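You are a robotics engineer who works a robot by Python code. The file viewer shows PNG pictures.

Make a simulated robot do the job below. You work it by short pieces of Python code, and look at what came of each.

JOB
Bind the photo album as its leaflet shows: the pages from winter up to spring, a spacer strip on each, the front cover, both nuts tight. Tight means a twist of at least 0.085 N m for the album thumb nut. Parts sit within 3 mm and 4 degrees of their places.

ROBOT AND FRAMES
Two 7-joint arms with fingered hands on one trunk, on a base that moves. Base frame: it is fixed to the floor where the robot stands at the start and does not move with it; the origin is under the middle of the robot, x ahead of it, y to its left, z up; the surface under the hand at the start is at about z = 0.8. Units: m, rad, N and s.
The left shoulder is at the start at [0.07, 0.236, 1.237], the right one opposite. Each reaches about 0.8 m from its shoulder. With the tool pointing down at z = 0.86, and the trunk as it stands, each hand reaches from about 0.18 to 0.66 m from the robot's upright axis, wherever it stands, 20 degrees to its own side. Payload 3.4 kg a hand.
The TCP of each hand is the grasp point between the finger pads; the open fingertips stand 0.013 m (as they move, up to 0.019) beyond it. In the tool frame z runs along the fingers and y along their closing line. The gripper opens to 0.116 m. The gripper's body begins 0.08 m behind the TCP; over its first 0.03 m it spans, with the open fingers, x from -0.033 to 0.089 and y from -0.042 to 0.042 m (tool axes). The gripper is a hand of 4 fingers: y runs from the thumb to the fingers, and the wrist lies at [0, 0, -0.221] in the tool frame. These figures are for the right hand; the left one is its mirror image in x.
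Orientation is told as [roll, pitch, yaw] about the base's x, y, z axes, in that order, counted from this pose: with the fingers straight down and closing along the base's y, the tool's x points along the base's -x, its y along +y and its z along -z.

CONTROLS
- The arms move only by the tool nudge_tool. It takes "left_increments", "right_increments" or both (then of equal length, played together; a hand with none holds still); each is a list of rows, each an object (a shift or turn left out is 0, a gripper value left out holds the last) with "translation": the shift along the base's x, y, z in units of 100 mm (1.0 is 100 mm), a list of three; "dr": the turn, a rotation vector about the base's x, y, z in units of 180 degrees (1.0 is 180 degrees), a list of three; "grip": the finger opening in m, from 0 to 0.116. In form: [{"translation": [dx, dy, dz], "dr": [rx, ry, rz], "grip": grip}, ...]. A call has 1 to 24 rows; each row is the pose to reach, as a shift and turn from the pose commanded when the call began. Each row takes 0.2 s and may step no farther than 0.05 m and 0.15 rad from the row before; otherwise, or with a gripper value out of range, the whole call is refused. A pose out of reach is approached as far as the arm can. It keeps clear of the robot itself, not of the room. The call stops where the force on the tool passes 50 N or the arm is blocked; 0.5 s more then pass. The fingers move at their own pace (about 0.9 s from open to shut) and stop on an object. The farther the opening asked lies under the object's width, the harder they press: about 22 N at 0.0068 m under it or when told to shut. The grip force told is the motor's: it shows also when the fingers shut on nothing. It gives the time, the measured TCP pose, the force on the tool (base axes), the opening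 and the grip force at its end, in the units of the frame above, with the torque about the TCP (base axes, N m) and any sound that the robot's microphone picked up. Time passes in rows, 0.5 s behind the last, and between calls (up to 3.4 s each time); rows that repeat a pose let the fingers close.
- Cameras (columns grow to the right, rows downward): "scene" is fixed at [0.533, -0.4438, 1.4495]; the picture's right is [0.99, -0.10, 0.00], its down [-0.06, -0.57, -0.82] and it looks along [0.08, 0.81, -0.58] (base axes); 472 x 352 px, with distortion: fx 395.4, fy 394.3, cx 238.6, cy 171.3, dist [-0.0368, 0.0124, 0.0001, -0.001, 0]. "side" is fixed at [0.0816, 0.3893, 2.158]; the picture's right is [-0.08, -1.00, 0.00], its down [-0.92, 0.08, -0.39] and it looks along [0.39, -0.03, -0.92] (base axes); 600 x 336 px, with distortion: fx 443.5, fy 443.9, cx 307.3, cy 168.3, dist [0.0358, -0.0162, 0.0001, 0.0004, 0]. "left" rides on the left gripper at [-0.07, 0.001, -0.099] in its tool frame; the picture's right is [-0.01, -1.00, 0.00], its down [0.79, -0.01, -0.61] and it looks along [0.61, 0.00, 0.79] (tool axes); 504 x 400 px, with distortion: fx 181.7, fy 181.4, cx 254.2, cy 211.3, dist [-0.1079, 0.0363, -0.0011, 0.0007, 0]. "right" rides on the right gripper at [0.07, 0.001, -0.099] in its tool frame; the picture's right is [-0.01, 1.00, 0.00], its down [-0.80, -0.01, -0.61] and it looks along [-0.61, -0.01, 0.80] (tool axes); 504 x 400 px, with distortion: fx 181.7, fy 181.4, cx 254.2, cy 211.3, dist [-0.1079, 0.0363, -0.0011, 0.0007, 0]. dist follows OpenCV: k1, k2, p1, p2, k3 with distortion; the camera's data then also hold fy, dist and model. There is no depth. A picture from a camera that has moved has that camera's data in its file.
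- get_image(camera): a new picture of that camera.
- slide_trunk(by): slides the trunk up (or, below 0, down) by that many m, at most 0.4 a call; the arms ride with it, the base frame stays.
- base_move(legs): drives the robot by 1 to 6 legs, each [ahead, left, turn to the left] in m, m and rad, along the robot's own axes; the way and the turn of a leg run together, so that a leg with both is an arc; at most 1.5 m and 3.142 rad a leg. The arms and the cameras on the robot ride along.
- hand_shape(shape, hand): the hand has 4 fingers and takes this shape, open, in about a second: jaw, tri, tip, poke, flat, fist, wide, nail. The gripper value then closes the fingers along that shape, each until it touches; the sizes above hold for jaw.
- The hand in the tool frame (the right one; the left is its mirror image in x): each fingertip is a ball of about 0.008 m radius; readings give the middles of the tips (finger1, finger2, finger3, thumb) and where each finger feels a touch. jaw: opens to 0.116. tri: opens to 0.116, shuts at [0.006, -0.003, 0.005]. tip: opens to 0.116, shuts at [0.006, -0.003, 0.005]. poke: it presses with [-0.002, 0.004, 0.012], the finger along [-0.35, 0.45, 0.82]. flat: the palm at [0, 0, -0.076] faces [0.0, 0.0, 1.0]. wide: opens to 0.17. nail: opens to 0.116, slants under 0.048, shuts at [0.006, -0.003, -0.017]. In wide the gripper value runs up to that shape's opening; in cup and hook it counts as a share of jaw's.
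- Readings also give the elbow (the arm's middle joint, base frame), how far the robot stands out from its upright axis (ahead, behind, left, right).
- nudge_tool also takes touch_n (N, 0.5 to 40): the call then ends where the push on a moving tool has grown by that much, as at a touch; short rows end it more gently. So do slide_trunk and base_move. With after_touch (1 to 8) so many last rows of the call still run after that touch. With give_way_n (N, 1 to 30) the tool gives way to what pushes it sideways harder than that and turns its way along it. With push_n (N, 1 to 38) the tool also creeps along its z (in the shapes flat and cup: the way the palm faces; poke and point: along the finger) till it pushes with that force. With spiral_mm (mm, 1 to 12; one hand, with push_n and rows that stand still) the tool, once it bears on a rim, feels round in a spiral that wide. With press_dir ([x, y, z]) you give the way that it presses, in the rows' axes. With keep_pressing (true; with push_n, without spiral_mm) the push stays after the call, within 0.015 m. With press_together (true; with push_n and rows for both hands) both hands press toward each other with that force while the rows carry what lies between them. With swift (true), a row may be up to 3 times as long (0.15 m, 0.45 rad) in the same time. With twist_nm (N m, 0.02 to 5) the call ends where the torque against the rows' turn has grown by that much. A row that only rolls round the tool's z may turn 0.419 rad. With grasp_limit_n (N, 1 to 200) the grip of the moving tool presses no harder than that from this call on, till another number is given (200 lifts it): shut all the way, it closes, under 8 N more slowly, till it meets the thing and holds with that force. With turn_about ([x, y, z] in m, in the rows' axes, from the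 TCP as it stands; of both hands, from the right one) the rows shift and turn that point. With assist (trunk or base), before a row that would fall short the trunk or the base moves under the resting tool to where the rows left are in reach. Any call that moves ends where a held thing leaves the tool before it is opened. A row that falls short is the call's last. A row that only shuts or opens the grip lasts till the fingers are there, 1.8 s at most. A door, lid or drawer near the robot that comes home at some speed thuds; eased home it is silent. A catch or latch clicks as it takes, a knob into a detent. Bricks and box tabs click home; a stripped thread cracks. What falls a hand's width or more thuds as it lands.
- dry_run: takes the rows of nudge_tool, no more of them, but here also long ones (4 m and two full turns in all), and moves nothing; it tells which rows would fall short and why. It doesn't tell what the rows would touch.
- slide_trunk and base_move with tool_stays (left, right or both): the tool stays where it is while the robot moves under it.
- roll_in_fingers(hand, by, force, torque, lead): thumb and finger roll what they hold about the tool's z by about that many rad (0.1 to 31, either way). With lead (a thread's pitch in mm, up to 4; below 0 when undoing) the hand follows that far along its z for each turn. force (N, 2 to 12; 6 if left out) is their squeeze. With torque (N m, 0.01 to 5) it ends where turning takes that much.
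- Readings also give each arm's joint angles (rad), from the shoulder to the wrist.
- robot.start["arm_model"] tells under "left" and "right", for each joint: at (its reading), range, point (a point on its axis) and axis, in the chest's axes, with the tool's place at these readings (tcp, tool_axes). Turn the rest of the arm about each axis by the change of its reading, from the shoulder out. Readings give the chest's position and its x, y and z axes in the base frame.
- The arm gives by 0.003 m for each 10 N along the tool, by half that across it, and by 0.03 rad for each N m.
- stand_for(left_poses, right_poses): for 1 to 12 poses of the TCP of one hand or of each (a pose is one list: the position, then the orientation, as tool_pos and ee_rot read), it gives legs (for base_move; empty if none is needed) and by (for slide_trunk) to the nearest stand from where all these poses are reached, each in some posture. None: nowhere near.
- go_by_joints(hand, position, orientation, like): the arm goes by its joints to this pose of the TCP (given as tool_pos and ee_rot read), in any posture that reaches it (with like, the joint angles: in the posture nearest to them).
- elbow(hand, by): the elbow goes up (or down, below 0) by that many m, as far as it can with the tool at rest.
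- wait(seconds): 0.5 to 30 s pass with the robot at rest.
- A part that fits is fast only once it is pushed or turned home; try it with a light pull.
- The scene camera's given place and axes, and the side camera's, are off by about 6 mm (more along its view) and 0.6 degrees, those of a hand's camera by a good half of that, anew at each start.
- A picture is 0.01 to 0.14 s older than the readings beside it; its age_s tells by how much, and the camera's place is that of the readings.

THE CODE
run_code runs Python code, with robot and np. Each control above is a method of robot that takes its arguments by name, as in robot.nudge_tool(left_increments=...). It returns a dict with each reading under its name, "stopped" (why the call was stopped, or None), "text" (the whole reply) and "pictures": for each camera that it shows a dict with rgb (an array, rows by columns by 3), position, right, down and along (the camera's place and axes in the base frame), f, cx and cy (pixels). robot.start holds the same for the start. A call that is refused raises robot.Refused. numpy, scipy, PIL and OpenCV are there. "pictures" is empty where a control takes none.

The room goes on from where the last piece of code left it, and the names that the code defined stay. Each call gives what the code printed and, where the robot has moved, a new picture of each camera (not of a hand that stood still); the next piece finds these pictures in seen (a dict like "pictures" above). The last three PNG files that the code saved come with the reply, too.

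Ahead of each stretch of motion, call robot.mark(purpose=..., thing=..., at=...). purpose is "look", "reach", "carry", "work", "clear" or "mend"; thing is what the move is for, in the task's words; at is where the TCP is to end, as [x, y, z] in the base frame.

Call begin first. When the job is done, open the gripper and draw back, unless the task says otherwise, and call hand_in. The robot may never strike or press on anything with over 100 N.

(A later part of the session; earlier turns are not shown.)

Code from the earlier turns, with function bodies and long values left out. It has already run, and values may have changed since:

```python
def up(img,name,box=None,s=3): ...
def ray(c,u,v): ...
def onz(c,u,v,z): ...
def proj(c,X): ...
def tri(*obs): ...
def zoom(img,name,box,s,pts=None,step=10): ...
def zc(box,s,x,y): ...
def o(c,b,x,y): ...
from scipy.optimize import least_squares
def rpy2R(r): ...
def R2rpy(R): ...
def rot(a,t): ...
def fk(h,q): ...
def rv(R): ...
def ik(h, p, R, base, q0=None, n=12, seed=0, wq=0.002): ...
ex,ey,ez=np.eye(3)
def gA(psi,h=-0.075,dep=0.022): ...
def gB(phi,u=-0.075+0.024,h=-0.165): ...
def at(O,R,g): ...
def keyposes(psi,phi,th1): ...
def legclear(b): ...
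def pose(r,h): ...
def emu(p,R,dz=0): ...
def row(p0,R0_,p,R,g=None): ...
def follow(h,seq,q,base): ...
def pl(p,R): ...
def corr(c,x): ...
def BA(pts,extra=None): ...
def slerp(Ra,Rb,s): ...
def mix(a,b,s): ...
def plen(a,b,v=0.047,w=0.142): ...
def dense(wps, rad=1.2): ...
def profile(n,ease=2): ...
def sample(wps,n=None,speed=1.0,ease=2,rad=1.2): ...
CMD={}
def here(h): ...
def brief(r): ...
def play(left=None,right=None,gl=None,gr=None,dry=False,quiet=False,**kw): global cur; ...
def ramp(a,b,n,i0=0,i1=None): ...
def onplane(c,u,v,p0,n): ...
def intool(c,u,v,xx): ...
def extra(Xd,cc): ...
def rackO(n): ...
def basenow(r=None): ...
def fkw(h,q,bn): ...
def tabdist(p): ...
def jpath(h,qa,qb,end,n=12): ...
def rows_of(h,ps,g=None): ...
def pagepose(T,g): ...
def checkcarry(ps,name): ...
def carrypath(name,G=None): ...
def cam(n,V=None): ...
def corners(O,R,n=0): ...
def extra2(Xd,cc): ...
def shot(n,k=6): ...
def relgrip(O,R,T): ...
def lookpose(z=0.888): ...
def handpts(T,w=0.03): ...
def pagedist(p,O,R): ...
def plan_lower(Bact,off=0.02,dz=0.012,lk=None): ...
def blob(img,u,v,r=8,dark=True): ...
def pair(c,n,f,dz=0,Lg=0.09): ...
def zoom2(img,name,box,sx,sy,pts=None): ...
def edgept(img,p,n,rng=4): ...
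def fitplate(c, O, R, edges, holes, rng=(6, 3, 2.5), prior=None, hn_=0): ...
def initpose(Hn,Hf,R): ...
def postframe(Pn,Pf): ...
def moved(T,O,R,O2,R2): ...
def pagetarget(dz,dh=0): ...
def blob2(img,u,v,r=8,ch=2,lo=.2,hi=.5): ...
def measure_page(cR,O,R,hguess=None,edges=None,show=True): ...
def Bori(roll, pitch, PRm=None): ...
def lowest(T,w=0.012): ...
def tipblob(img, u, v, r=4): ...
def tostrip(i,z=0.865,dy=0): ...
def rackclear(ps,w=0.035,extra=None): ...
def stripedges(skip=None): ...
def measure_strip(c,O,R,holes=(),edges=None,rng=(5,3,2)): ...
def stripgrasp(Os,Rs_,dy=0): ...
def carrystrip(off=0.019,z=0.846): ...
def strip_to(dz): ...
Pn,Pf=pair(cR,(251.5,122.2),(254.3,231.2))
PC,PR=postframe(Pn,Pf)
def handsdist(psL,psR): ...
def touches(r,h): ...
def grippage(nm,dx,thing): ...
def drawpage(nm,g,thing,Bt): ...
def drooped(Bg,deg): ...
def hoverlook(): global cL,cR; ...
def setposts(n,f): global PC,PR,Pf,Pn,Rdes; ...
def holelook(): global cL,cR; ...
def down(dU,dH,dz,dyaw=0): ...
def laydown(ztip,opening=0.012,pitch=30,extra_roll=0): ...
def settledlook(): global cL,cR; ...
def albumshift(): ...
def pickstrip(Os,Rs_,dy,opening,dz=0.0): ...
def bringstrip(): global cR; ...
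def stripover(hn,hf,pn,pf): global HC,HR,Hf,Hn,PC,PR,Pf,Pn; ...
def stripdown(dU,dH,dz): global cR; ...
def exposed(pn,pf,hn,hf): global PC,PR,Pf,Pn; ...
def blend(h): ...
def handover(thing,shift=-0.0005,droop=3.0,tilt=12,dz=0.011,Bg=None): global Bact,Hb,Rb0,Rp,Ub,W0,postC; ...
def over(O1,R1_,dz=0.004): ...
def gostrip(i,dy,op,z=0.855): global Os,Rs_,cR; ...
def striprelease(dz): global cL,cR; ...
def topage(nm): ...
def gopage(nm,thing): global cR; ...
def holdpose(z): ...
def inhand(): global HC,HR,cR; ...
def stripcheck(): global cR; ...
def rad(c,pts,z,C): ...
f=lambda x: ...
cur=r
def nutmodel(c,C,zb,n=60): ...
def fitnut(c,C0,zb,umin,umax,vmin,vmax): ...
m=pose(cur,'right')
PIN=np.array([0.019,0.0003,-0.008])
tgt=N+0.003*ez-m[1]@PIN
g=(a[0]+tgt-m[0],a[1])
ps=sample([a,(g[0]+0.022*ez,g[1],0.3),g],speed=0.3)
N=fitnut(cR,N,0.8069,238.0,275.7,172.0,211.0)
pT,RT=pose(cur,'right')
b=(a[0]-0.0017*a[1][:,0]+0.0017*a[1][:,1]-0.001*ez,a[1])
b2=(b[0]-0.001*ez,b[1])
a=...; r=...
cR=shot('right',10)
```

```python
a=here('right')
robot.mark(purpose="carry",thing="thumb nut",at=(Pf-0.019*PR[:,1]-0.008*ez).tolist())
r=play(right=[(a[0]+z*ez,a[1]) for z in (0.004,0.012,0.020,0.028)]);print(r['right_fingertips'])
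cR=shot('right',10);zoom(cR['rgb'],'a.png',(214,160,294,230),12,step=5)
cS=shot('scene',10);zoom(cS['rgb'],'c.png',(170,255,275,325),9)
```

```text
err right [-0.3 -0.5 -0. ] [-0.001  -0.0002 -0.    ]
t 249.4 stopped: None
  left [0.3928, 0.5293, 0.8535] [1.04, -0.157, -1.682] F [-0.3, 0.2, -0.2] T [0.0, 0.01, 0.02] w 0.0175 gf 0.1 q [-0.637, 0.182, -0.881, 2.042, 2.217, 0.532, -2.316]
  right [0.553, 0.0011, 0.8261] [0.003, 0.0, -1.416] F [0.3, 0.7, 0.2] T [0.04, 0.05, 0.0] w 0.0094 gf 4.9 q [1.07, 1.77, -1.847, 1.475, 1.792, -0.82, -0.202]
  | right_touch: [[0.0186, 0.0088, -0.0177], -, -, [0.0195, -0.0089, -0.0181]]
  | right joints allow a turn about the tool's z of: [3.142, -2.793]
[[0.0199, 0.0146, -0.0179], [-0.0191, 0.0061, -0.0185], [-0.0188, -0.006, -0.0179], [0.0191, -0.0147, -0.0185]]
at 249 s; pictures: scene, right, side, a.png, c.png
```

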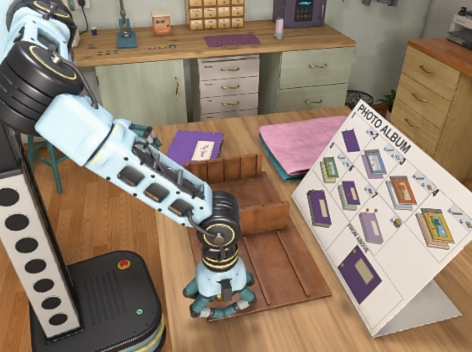

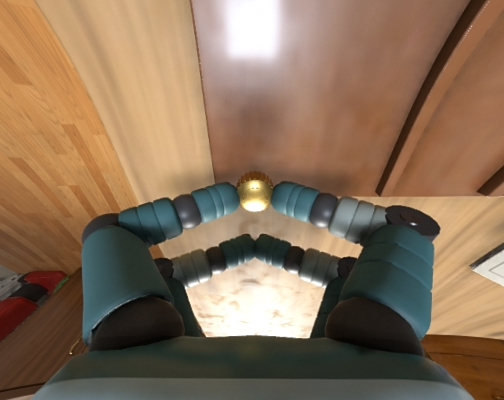

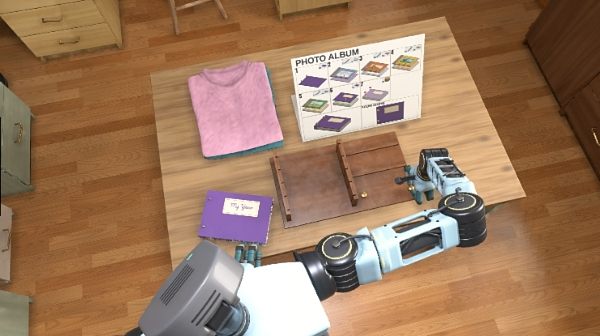

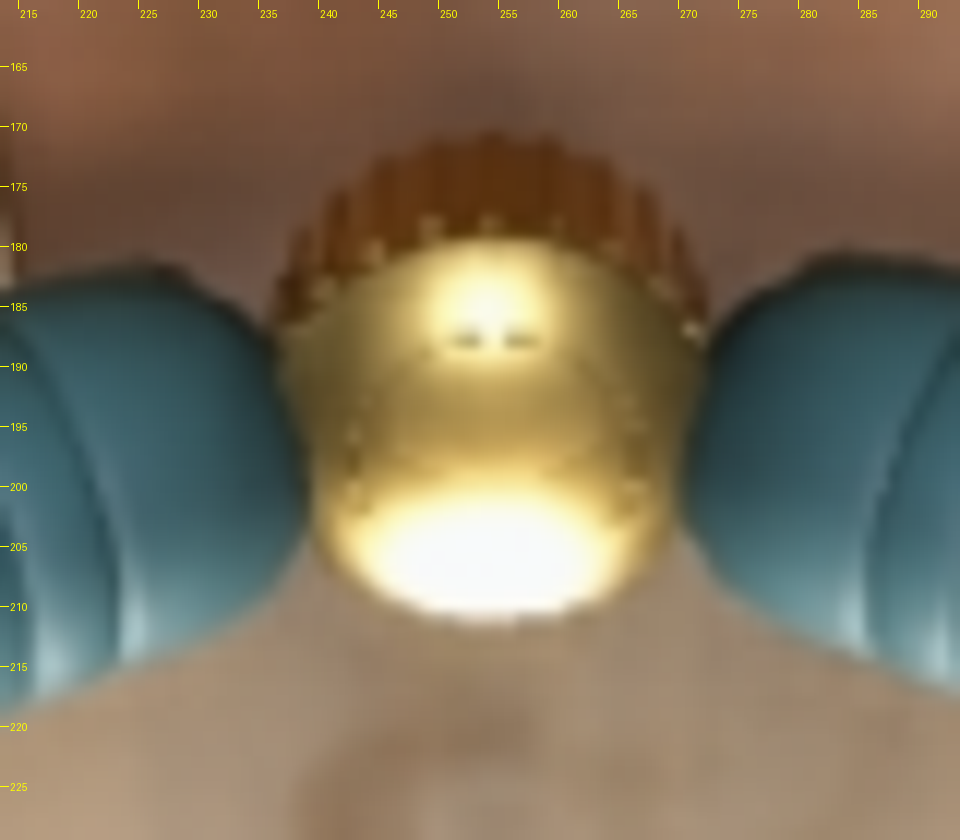

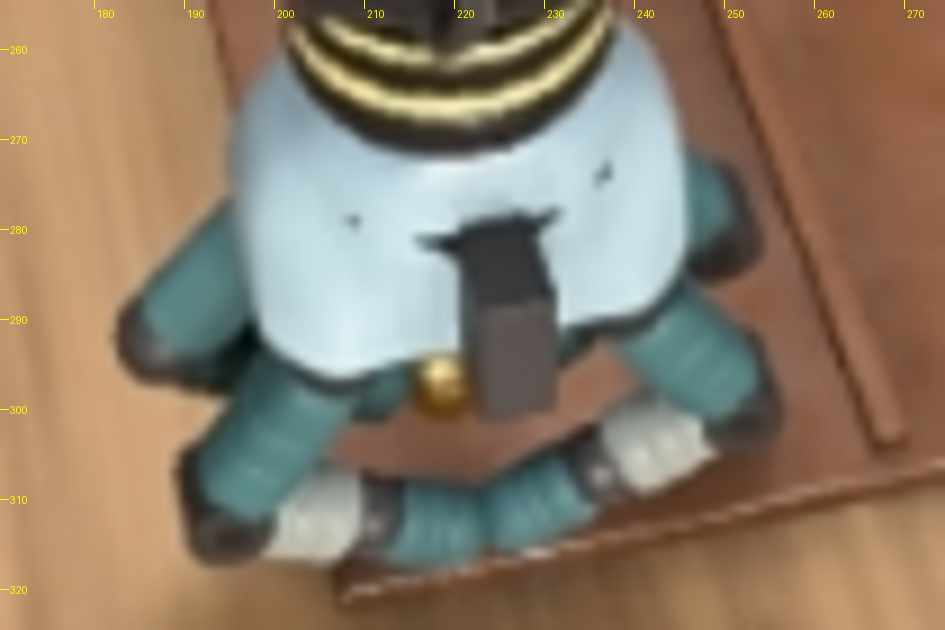

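```python
Rq=PR@rpy2R([0,0,-np.pi/2]);NB=np.array([0.0185,0.0003,-0.008])
def nutpose(P,dh,dz,R=None):
    R=Rq if R is None else R
    return (P+dh*PR[:,1]+dz*ez-R@NB,R)
a=here('right');hv=nutpose(Pf,-0.019,0.007)
wps=[a,(np.array([0.562,0.05,0.93]),slerp(a[1],Rq,0.05),1.2),(np.array([0.572,0.55,0.93]),slerp(a[1],Rq,0.9),1.3),(hv[0]+0.02*ez,Rq,0.5),hv]
psR=sample(wps,speed=0.85,ease=3)
RL=Bori(0,50);tipL=PC-0.15*PR[:,1]-0.035*PR[:,0];tipL[2]=0.827+0.009+0.004
hl=(tipL-RL@np.array([0,-0.011,0.0045]),RL);al=here('left')
psL=sample([al,((al[0]+hl[0])/2+0.016*ez-0.008*PR[:,0],slerp(al[1],RL,0.6)),hl],speed=0.4)
psL=[al]*3+psL
print(len(psR),len(psL),handsdist(psL,psR),[round(lowest(p,0.012),4) for p in psL],[q[0].round(3).tolist() for q in psR],hl[0])
okk=play(left=psL,right=psR,dry=True)
```

```text
22 12 0.05600237489014783 [np.float64(0.8235), np.float64(0.8235), np.float64(0.8235), np.float64(0.8258), np.float64(0.8304), np.float64(0.8351), np.float64(0.8387), np.float64(0.8403), np.float64(0.8394), np.float64(0.835), np.float64(0.8314), np.float64(0.8297)] [[0.554, 0.006, 0.835], [0.555, 0.014, 0.852], [0.558, 0.026, 0.878], [0.56, 0.047, 0.909], [0.562, 0.08, 0.927], [0.563, 0.118, 0.93], [0.564, 0.156, 0.93], [0.565, 0.194, 0.93], [0.566, 0.232, 0.93], [0.566, 0.27, 0.93], [0.567, 0.307, 0.93], [0.568, 0.345, 0.93], [0.569, 0.383, 0.93], [0.569, 0.421, 0.93], [0.57, 0.459, 0.93], [0.571, 0.497, 0.93], [0.571, 0.535, 0.923], [0.569, 0.568, 0.907], [0.565, 0.596, 0.88], [0.562, 0.614, 0.859], [0.561, 0.621, 0.842], [0.561, 0.621, 0.832]] [0.46550134 0.52629183 0.85051786]
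22 rows: every row is in reach
at 249 s; pictures: scene, side
```

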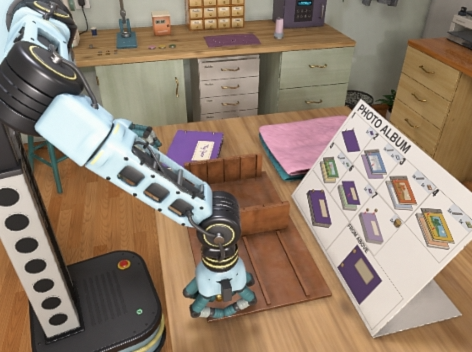

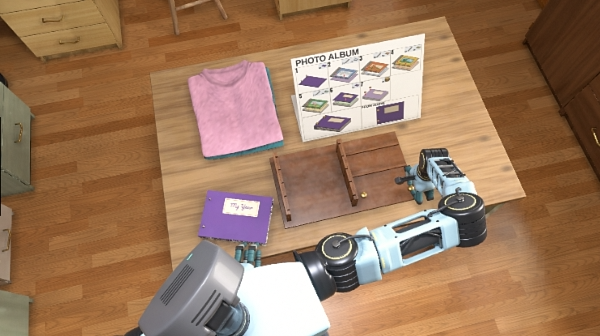

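```python
wps=[a,(np.array([0.565,0.05,0.93]),slerp(a[1],Rq,0.05),1.2),(np.array([0.578,0.55,0.93]),slerp(a[1],Rq,0.9),1.3),(hv[0]+0.02*ez,Rq,0.5),hv]
psR=sample(wps,speed=0.85,ease=3)
psL=[al]*(24-9)+psL[3:]
print(len(psR),len(psL),handsdist(psL,psR))
if play(left=psL,right=psR,dry=True):
    r=play(left=psL,right=psR,gl=[None]*17+[0.006]*7)
    if not r['stopped']:
        robot.mark(purpose="work",thing="photo album",at=(hl[0]-0.005*ez).tolist())
        r=play(left=[(hl[0]-0.002*ez,hl[1])]*6,push_n=8,press_dir=[0,0,-1],keep_pressing=True)
cR=shot('right',10);up(cR['rgb'],'a.png',s=2);zoom(cR['rgb'],'b.png',(214,135,294,220),12,step=5)
```

```text
22 24 0.07599803893896315
24 rows: every row is in reach
  err left [-0.2 -0.9  0.6] [-0.001  -0.0048 -0.0031]
  err right [-1.7 -1.5  1.2] [ 0.0006 -0.0022  0.0009]
t 255.4 stopped: None
  left [0.4653, 0.5254, 0.8511] [0.703, 0.0, -1.778] F [0.6, 0.5, -0.6] T [0.0, -0.02, 0.02] w 0.0064 gf 0.1 q [-0.246, -0.04, -0.916, 1.941, 2.716, 1.136, -2.834]
  right [0.5592, 0.6199, 0.8335] [0.002, 0.001, -1.774] F [0.7, -1.3, -0.6] T [0.0, 0.0, -0.02] w 0.0091 gf 3.3 q [1.101, 0.351, -1.545, 1.445, 1.141, -1.384, 1.682]
  | right_touch: [[0.0194, 0.0092, -0.0187], -, -, [0.019, -0.0088, -0.0181]]
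  | left joints allow a turn about the tool's z of: [0.524, -0.175]
  | right joints allow a turn about the tool's z of: [1.396, -4.712]
t 257.3 stopped: None
  left [0.4658, 0.5256, 0.8426] [0.705, -0.003, -1.776] F [-0.3, 0.6, 8.7] T [0.08, 0.01, 0.08] w 0.0049 gf 0.1 q [-0.244, -0.031, -0.913, 1.918, 2.714, 1.108, -2.819]
  right [0.5606, 0.6214, 0.8335] [0.002, 0.001, -1.774] F [-0.2, 0.0, -0.2] T [0.04, 0.0, -0.02] w 0.0091 gf 2.7 q [1.1, 0.349, -1.545, 1.442, 1.141, -1.382, 1.682]
  | left_mean force: [-0.91, 0.05, 5.23]
  | left_still pressing with: 8
  | left_touch: [-, -, [0.019, -0.0144, 0.0097], [-0.0194, -0.0131, 0.0103]]
  | right_mean force: [0.16, 0.11, -0.07]
  | right_touch: [[0.0185, 0.0095, -0.0177], -, -, [0.0191, -0.0092, -0.0187]]
  | left joints allow a turn about the tool's z of: [0.524, -0.175]
at 257 s; pictures: scene, right, left, side, a.png, b.png
```

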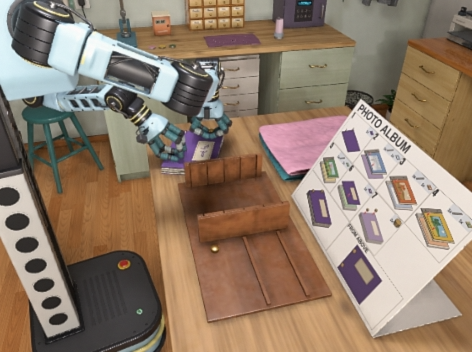

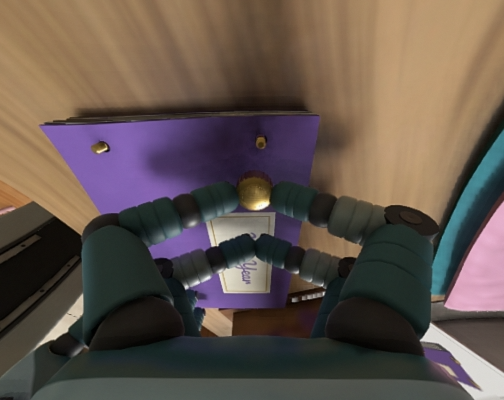

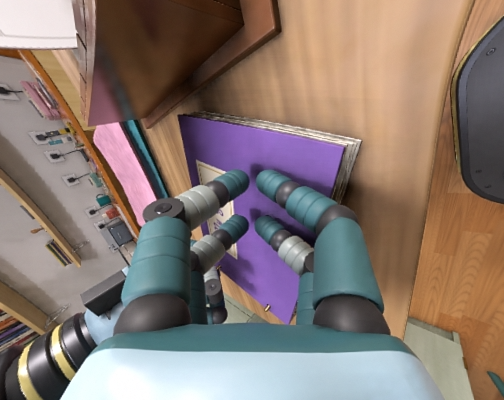

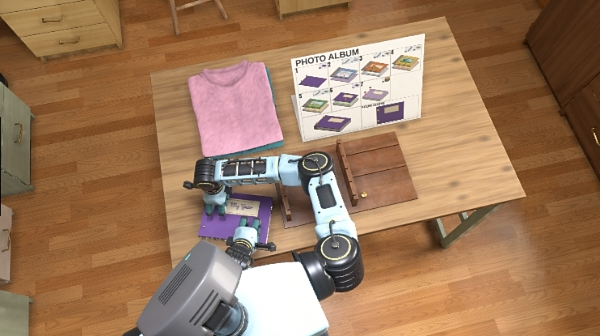

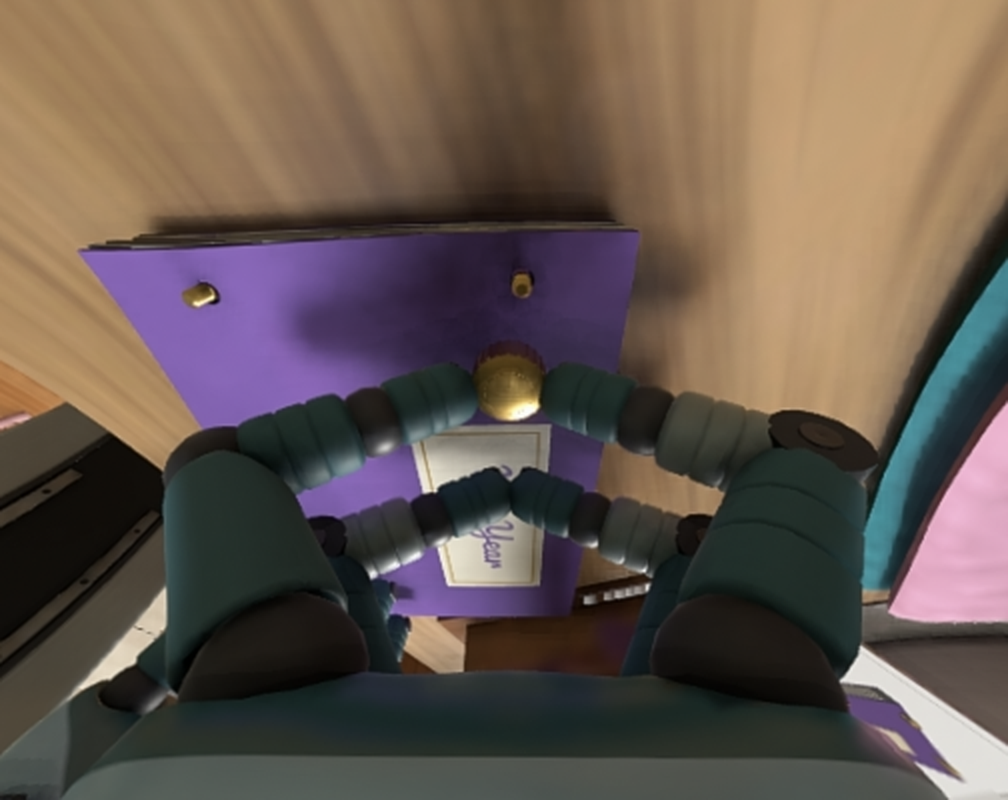

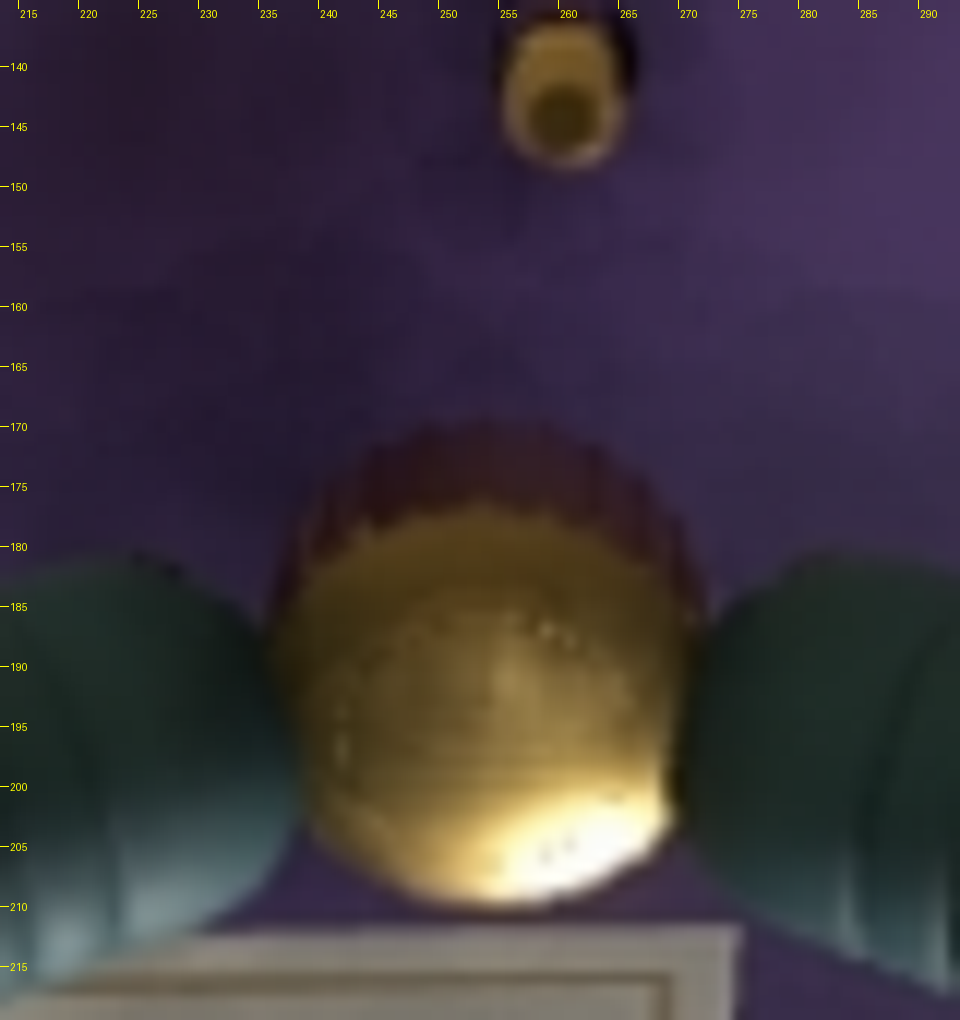

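```python
def nutrings(c,C,R,n=72):
    t=np.linspace(0,2*np.pi,n,endpoint=False)
    return [proj(c,C+np.c_[r_*np.cos(t),r_*np.sin(t),np.full(n,h)]@R.T) for r_,h in ((0.0096,0),(0.0096,0.0085),(0.0059,0.011))]
def fitheld(c,vb,vt,vi,vf,ub,ui):
    pT,RT=pose(cur,'right');C0=pT+RT@NB
    def f(x):
        R=rot(PR[:,0],x[3])@rot(PR[:,1],x[4]);b,t,i=nutrings(c,C0+x[:3],R)
        return np.r_[b[:,1].min()-vb,t[:,1].min()-vt,i[:,1].min()-vi,max(t[:,1].max(),i[:,1].max())-vf,(b[:,0].min()+b[:,0].max())/2-ub,(i[:,0].min()+i[:,0].max())/2-ui,x[2]/0.002]
    s=least_squares(f,np.zeros(5)+1e-5,x_scale=[.001,.001,.001,.05,.05]);x=s.x
    print('nut base in tool',((C0+x[:3]-pT)@RT).round(4),'tilt about U,H deg',np.degrees(x[3:]).round(1),s.fun.round(2));return C0+x[:3],x[3:]
fitheld(cR,170.7,178.2,188,211.5,254.3,254.6)
C,tl=fitheld(cR,169.5,176.0,185.7,210.3,254.3,253.6)
zoom(cR['rgb'],'a.png',(85,130,120,162),22,step=5);zoom(cR['rgb'],'b.png',(243,128,278,158),22,step=5)
zoom(np.clip(cR['rgb'].astype(float)**0.7*7.5,0,255).astype(np.uint8),'c.png',(228,164,282,216),18,step=5,pts=np.vstack(nutrings(cR,C,rot(PR[:,0],tl[0])@rot(PR[:,1],tl[1]),24)))
```

```text
nut base in tool [ 0.0183 -0.0026 -0.008 ] tilt about U,H deg [-0.6  0.7] [-0.01  0.08 -0.07  0.   -0.    0.    0.01]
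nut base in tool [ 0.0188 -0.0026 -0.0078] tilt about U,H deg [-3.1 -1.6] [-0.14  0.07 -0.04  0.14 -0.    0.   -0.12]
at 257 s; pictures: a.png, b.png, c.png
```

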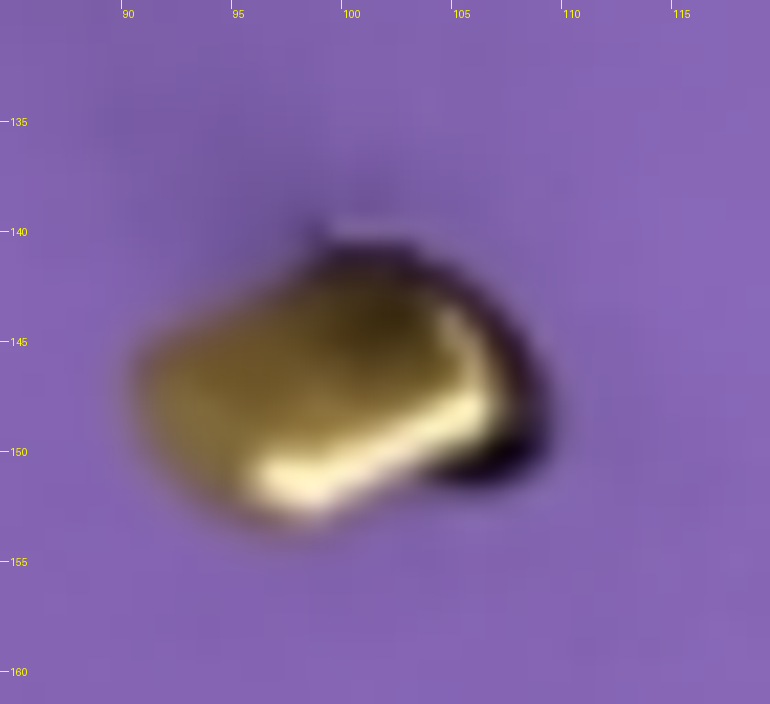

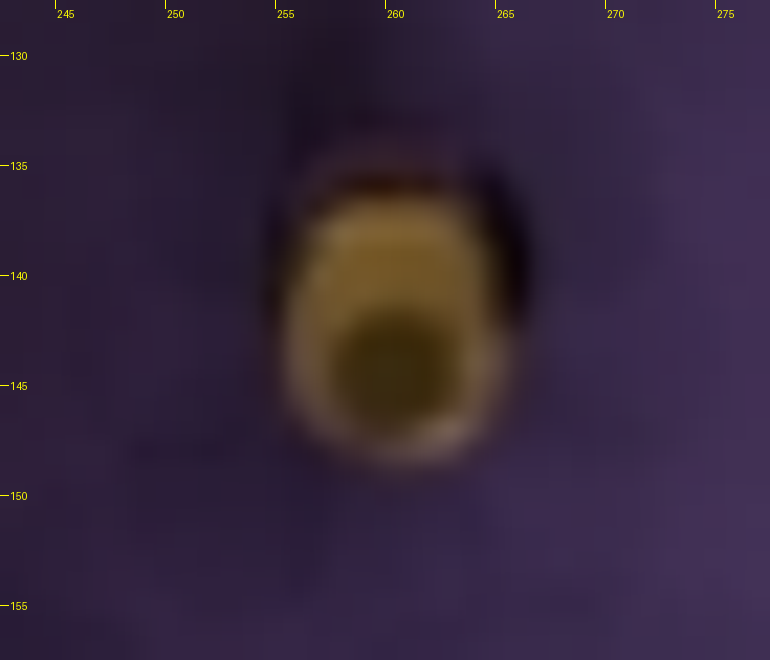

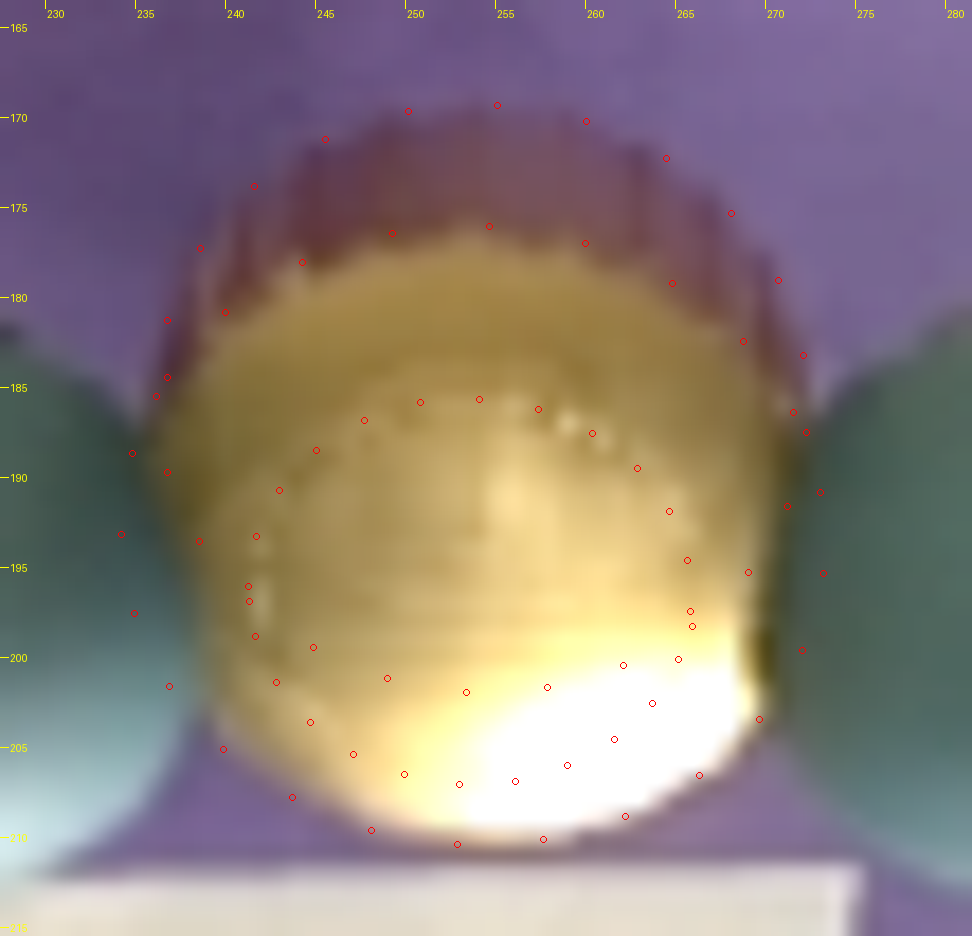

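```python
Pn,Pf=pair(cR,(94.3,149.2),(260.5,144.3));print(Pn.round(4),Pf.round(4));PC,PR=postframe(Pn,Pf)
d=Pf-C;print('post - nut',(d@PR*1000).round(1))
a=here('right');w=(a[0]+d+0.003*ez,a[1]);w2=(a[0]+d+0.001*ez,a[1])
r=play(right=[mix(a,(w[0]+0.003*ez,w[1]),0.35),mix(a,(w[0]+0.002*ez,w[1]),0.85),w,w2])
z0=r['right_tool_pos'][2]
r=play(right=[w2]*8,push_n=2);print('sank',z0-r['right_tool_pos'][2],r['right_fingertips'])
cR=shot('right',10);cL=shot('left',8);zoom(cR['rgb'],'a.png',(214,150,294,225),12,step=5);zoom(cL['rgb'],'b.png',(185,245,290,325),10)
```

```text
[0.481  0.6775 0.8328] [0.5691 0.659  0.8328]
post - nut [ 3.3 19.8 -8.5]
  err right [-1.2 -2.3  0.8] [ 0.0006 -0.0022  0.0009]
t 258.8 stopped: None
  left [0.4658, 0.5245, 0.8447] [0.703, -0.002, -1.775] F [0.9, -0.4, 10.1] T [-0.09, -0.01, 0.0] w 0.0063 gf 0.0 q [-0.241, -0.035, -0.915, 1.92, 2.716, 1.119, -2.822]
  right [0.567, 0.6378, 0.8256] [0.002, 0.001, -1.774] F [0.6, -0.4, -0.7] T [-0.04, 0.01, -0.01] w 0.0091 gf 3.1 q [1.094, 0.271, -1.539, 1.323, 1.141, -1.367, 1.644]
  | left_still pressing with: 8
  | left_touch: [-, -, [0.0192, -0.0145, 0.012], [-0.0179, -0.0153, 0.012]]
  | right_touch: [[0.0189, 0.0085, -0.0182], -, -, [0.0182, -0.0089, -0.0182]]
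  | right joints allow a turn about the tool's z of: [1.396, -4.712]
t 260.8 stopped: None
  left [0.4656, 0.5244, 0.8444] [0.705, -0.001, -1.773] F [0.4, 1.1, 7.0] T [-0.04, 0.01, -0.03] w 0.0063 gf 0.1 q [-0.241, -0.037, -0.916, 1.92, 2.71, 1.121, -2.819]
  right [0.5663, 0.638, 0.8211] [0.002, 0.003, -1.774] F [0.5, -0.9, 2.1] T [0.05, 0.0, 0.0] w 0.0096 gf 3.1 q [1.087, 0.265, -1.543, 1.312, 1.136, -1.358, 1.641]
  | left_mean force: [0.23, -0.13, 7.64]
  | left_still pressing with: 8
  | left_touch: [-, -, [0.0195, -0.0163, 0.01], [-0.0175, -0.0148, 0.0115]]
  | right_mean force: [-0.18, -0.3, -0.18]
  | right_touch: [[0.0194, 0.0092, -0.0181], -, -, [0.0191, -0.0089, -0.0184]]
  | right joints allow a turn about the tool's z of: [1.396, -4.712]
sank 0.0044999999999999485 [[0.0199, 0.0146, -0.0179], [-0.0196, 0.0062, -0.0179], [-0.0194, -0.007, -0.0177], [0.0194, -0.0149, -0.0179]]
at 261 s; pictures: scene, right, side, a.png, b.png
```

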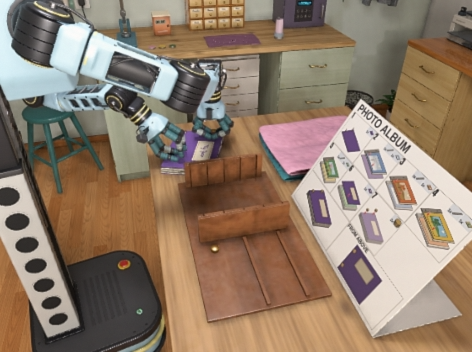

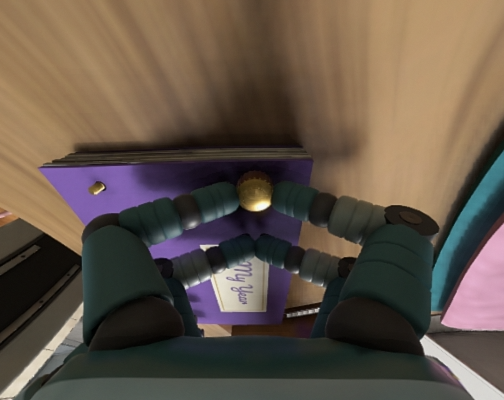

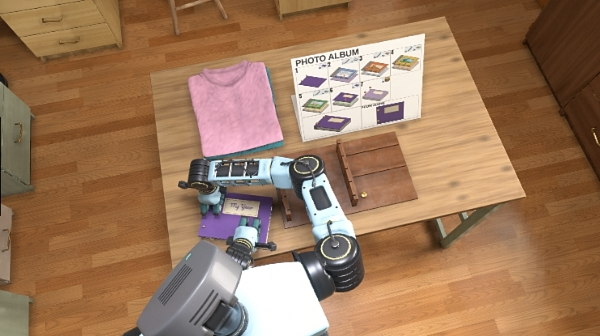

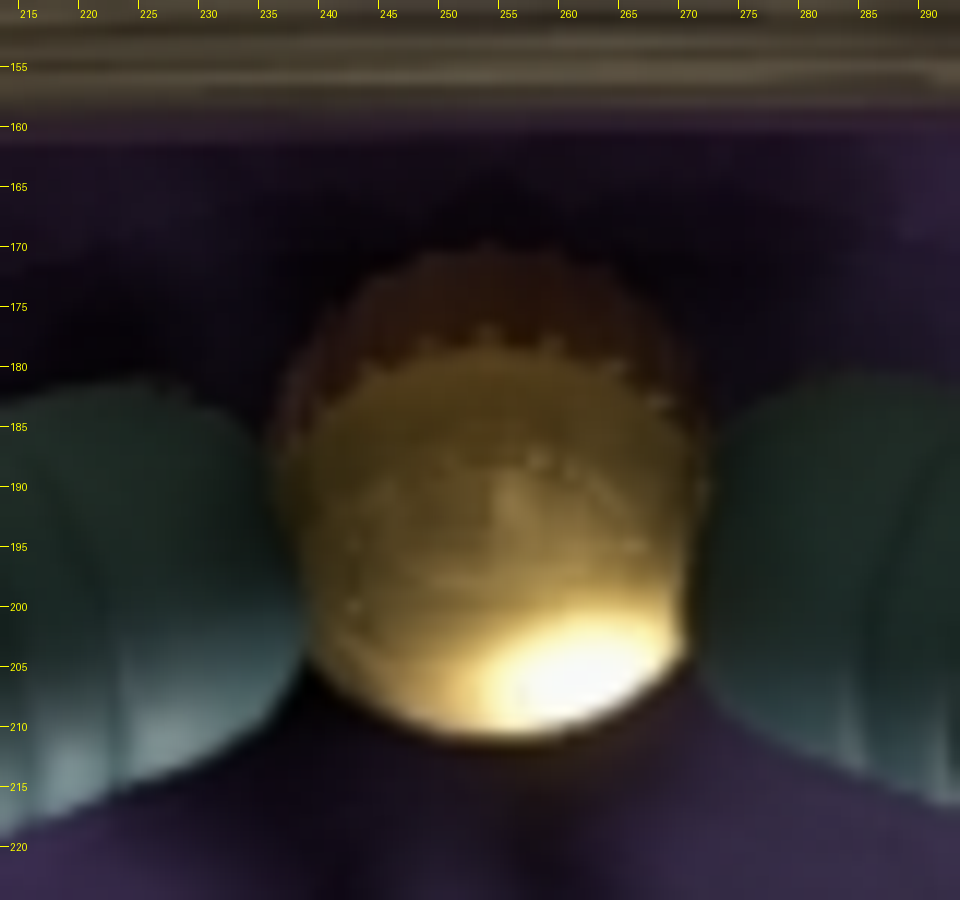

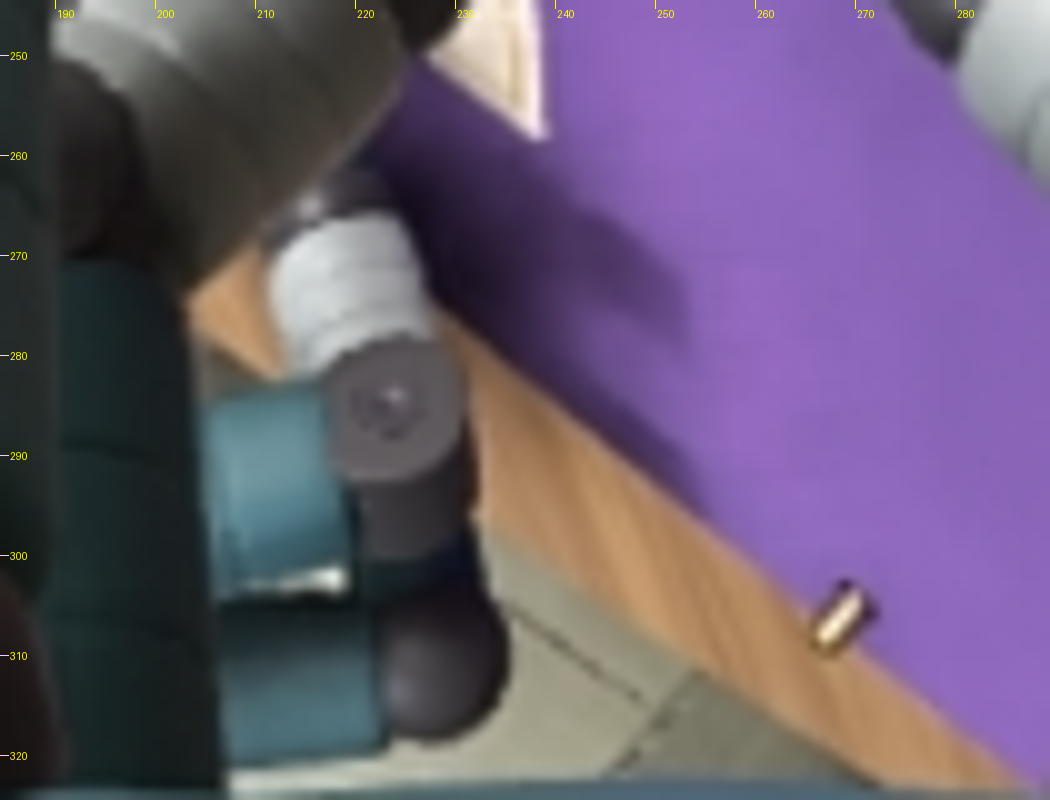

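```python
robot.mark(purpose="work",thing="thumb nut",at=(np.array(cur['right_tool_pos'])-0.002*ez).tolist())
cN0=cR
r=robot.roll_in_fingers(hand='right',by=1.6,force=6,torque=0.06,lead=0.8);cur=r;CMD.pop('right',None)
print(r['text'])
cR=shot('right',10);up(cR['rgb'],'a.png',s=2);zoom(np.clip(cR['rgb'].astype(float)**0.7*7.5,0,255).astype(np.uint8),'b.png',(214,150,294,225),12,step=5)
```

```text
time: 273.3
left_tool_pos: [0.4655, 0.5246, 0.8449]
left_ee_rot: [0.704, 0.001, -1.774]
left_ft_force: [0.8, -0.8, 7.2]
left_mean force: [2.66, -0.04, 8.94]
left_still pressing with: 8
left_wrist_torque: [0.04, 0.02, 0.04]
left_width: 0.0061
left_gripper_force: 0.0
left_shape: jaw
left_fingertips: [[-0.019, 0.0098, 0.0055], [0.019, 0.011, 0.0048], [0.0194, -0.0123, 0.0044], [-0.0188, -0.0119, 0.0044]]
left_touch: [-, -, [0.0182, -0.016, 0.0123], [-0.018, -0.0147, 0.0121]]
left_joint angles: [-0.239, -0.033, -0.918, 1.922, 2.712, 1.121, -2.817]
left_elbow: [0.0615, 0.7029, 0.9763]
right_tool_pos: [0.5651, 0.6395, 0.8202]
right_ee_rot: [-0.002, 0.002, -2.097]
right_ft_force: [-0.9, 0.8, 0.6]
right_mean force: [-0.88, 0.02, 0.01]
right_wrist_torque: [0.01, -0.02, 0.03]
right_width: 0.0164
right_gripper_force: 0.0
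right_shape: nail
right_fingertips: [[0.0191, 0.0171, -0.0171], [-0.019, 0.0162, -0.0171], [-0.019, -0.0155, -0.0173], [0.0188, -0.0164, -0.0174]]
right_touch: [-, -, -, [0.0181, -0.009, -0.0179]]
right_joint angles: [1.035, 0.26, -1.473, 1.311, 1.077, -1.396, 1.946]
right_elbow: [0.4932, 0.3497, 1.1094]
trunk travel left (down, up): [-0.75, 0.19]
robot x, y, heading: [0.107, 0.5078, 0.348]
stands out: [0.552, 0.263, 0.299, 0.346]
chest position: [0.1118, 0.5056, 1.2435]
chest axes: [[0.9393, 0.343, -0.0014], [-0.343, 0.9393, 0.0001], [0.0013, 0.0004, 1.0]]
fingers rolled: 0.332
strokes: 2
stopped: the twist at the wrist rose to the torque asked for
at 273 s; pictures: scene, right, side, a.png, b.png
```

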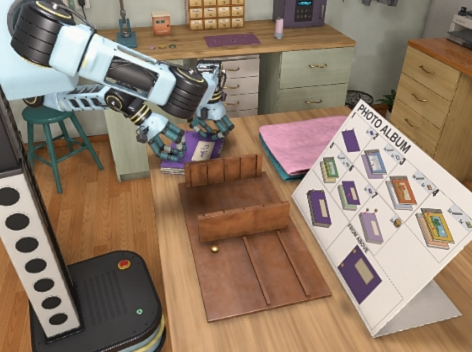

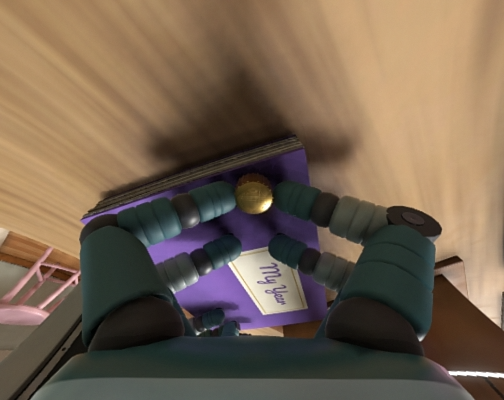

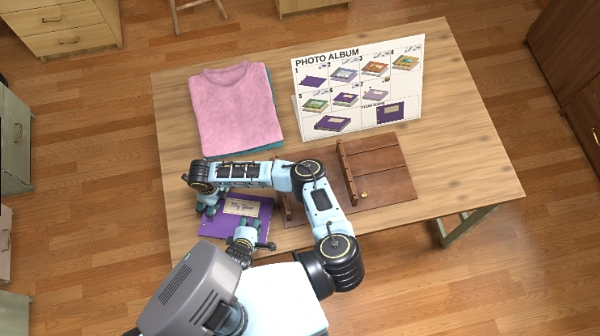

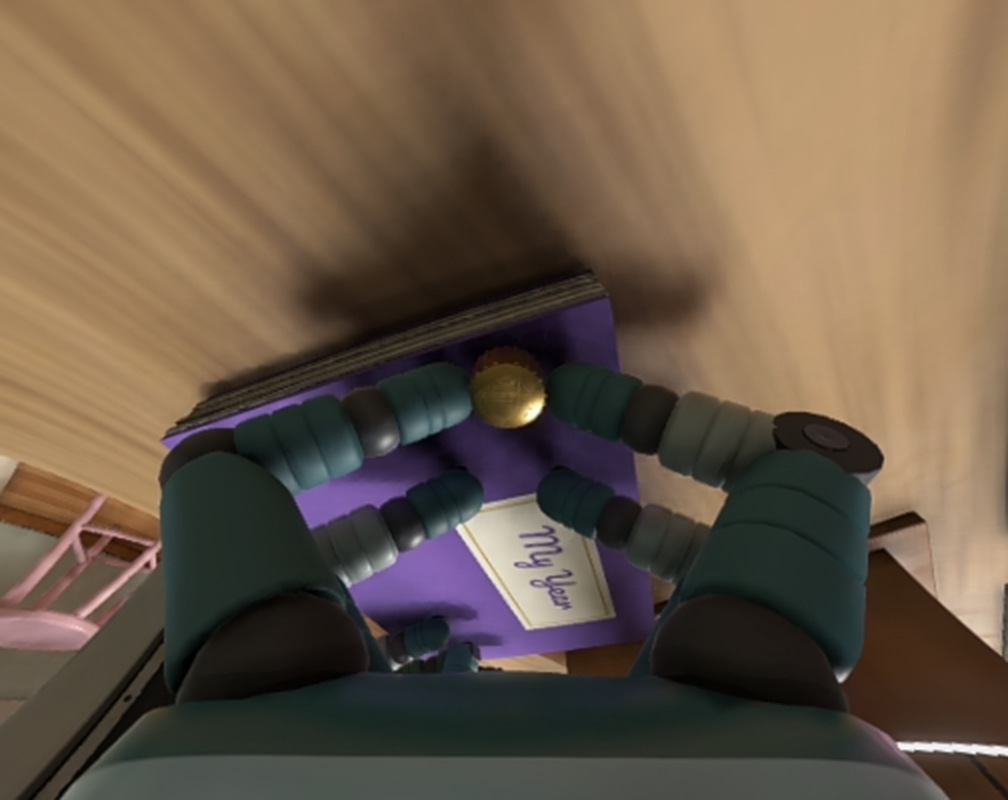

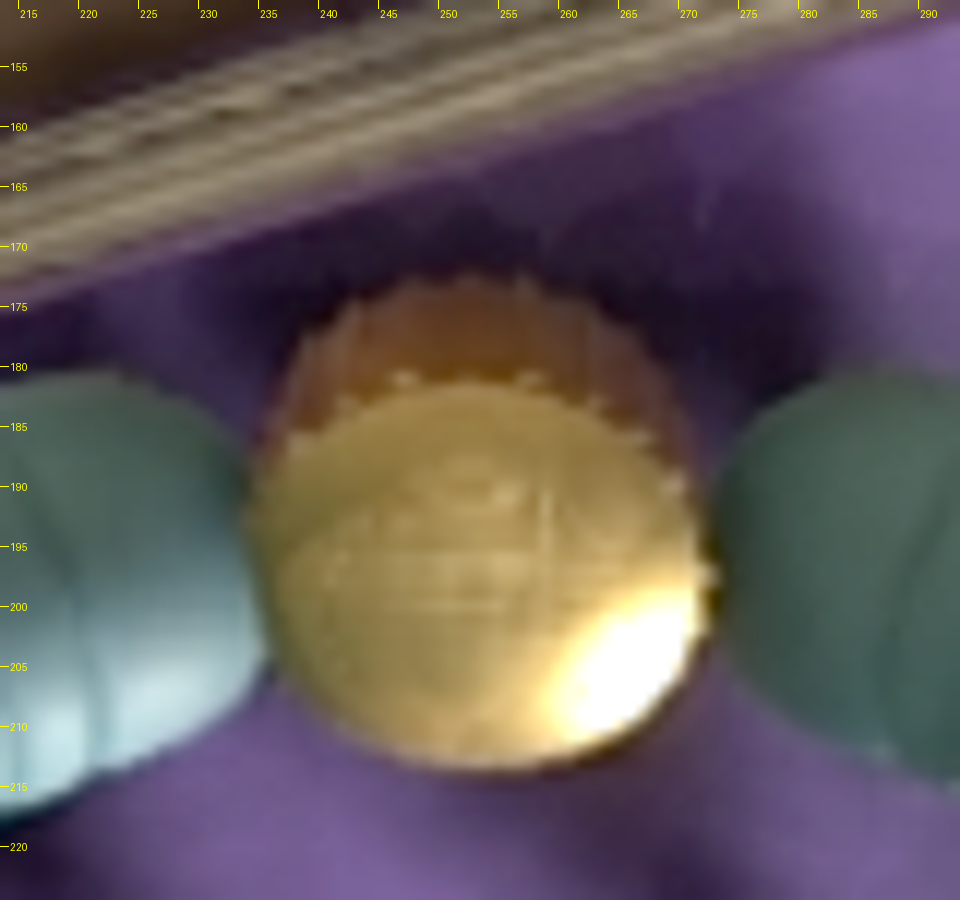

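```python
cL0=cL;cL=shot('left',8)
zoom(cL['rgb'],'a.png',(185,245,290,325),10)
r=robot.get_image(camera='right');print(r.keys());print(r['text'][:600])
def coverfit(c,O,R,rng=(5,3,2),edges=None):
    R_in=R.copy();z0=O[2]
    pr=lambda O2,R2:[R2[2,1]/0.003,R2[2,0]/0.003]
    return fitplate(c,O,R,edges,[],rng=rng,prior=pr)
Oc0=PC.copy();Oc0[2]=0.8268
ed=[((-0.07,0.012,0),(-0.03,0.012,0),6),((0.0,0.012,0),(0.07,0.012,0),10),((0.075,0.008,0),(0.075,-0.0,0),3),((0.075,-0.04,0),(0.075,-0.15,0),10),((0.02,-0.198,0),(0.06,-0.198,0),6)]
for c,nm in ((cN0,'b.png'),(cR,'c.png')):
    O,R,E,res=coverfit(c,Oc0,PR,edges=ed);print(((O-Oc0)@PR*1000).round(1),np.degrees(rv(R@PR.T)).round(2),np.sqrt(np.mean(res**2)).round(2),'far hole',(O+0.045*R[:,0]).round(4))
    zoom(c['rgb'],nm,(30,120,350,340),3,pts=E)
```

```text
dict_keys(['stopped', 'text', 'taken', 'pictures'])
taken
[ 0.5 -0.2 -0.8] [0.23 0.81 0.58] 1.93 far hole [0.5696 0.6591 0.8253]
[1.5 0.8 0.2] [ 0.02  0.02 -0.15] 2.13 far hole [0.5707 0.6594 0.8269]
at 273 s; pictures: a.png, b.png, c.png
```

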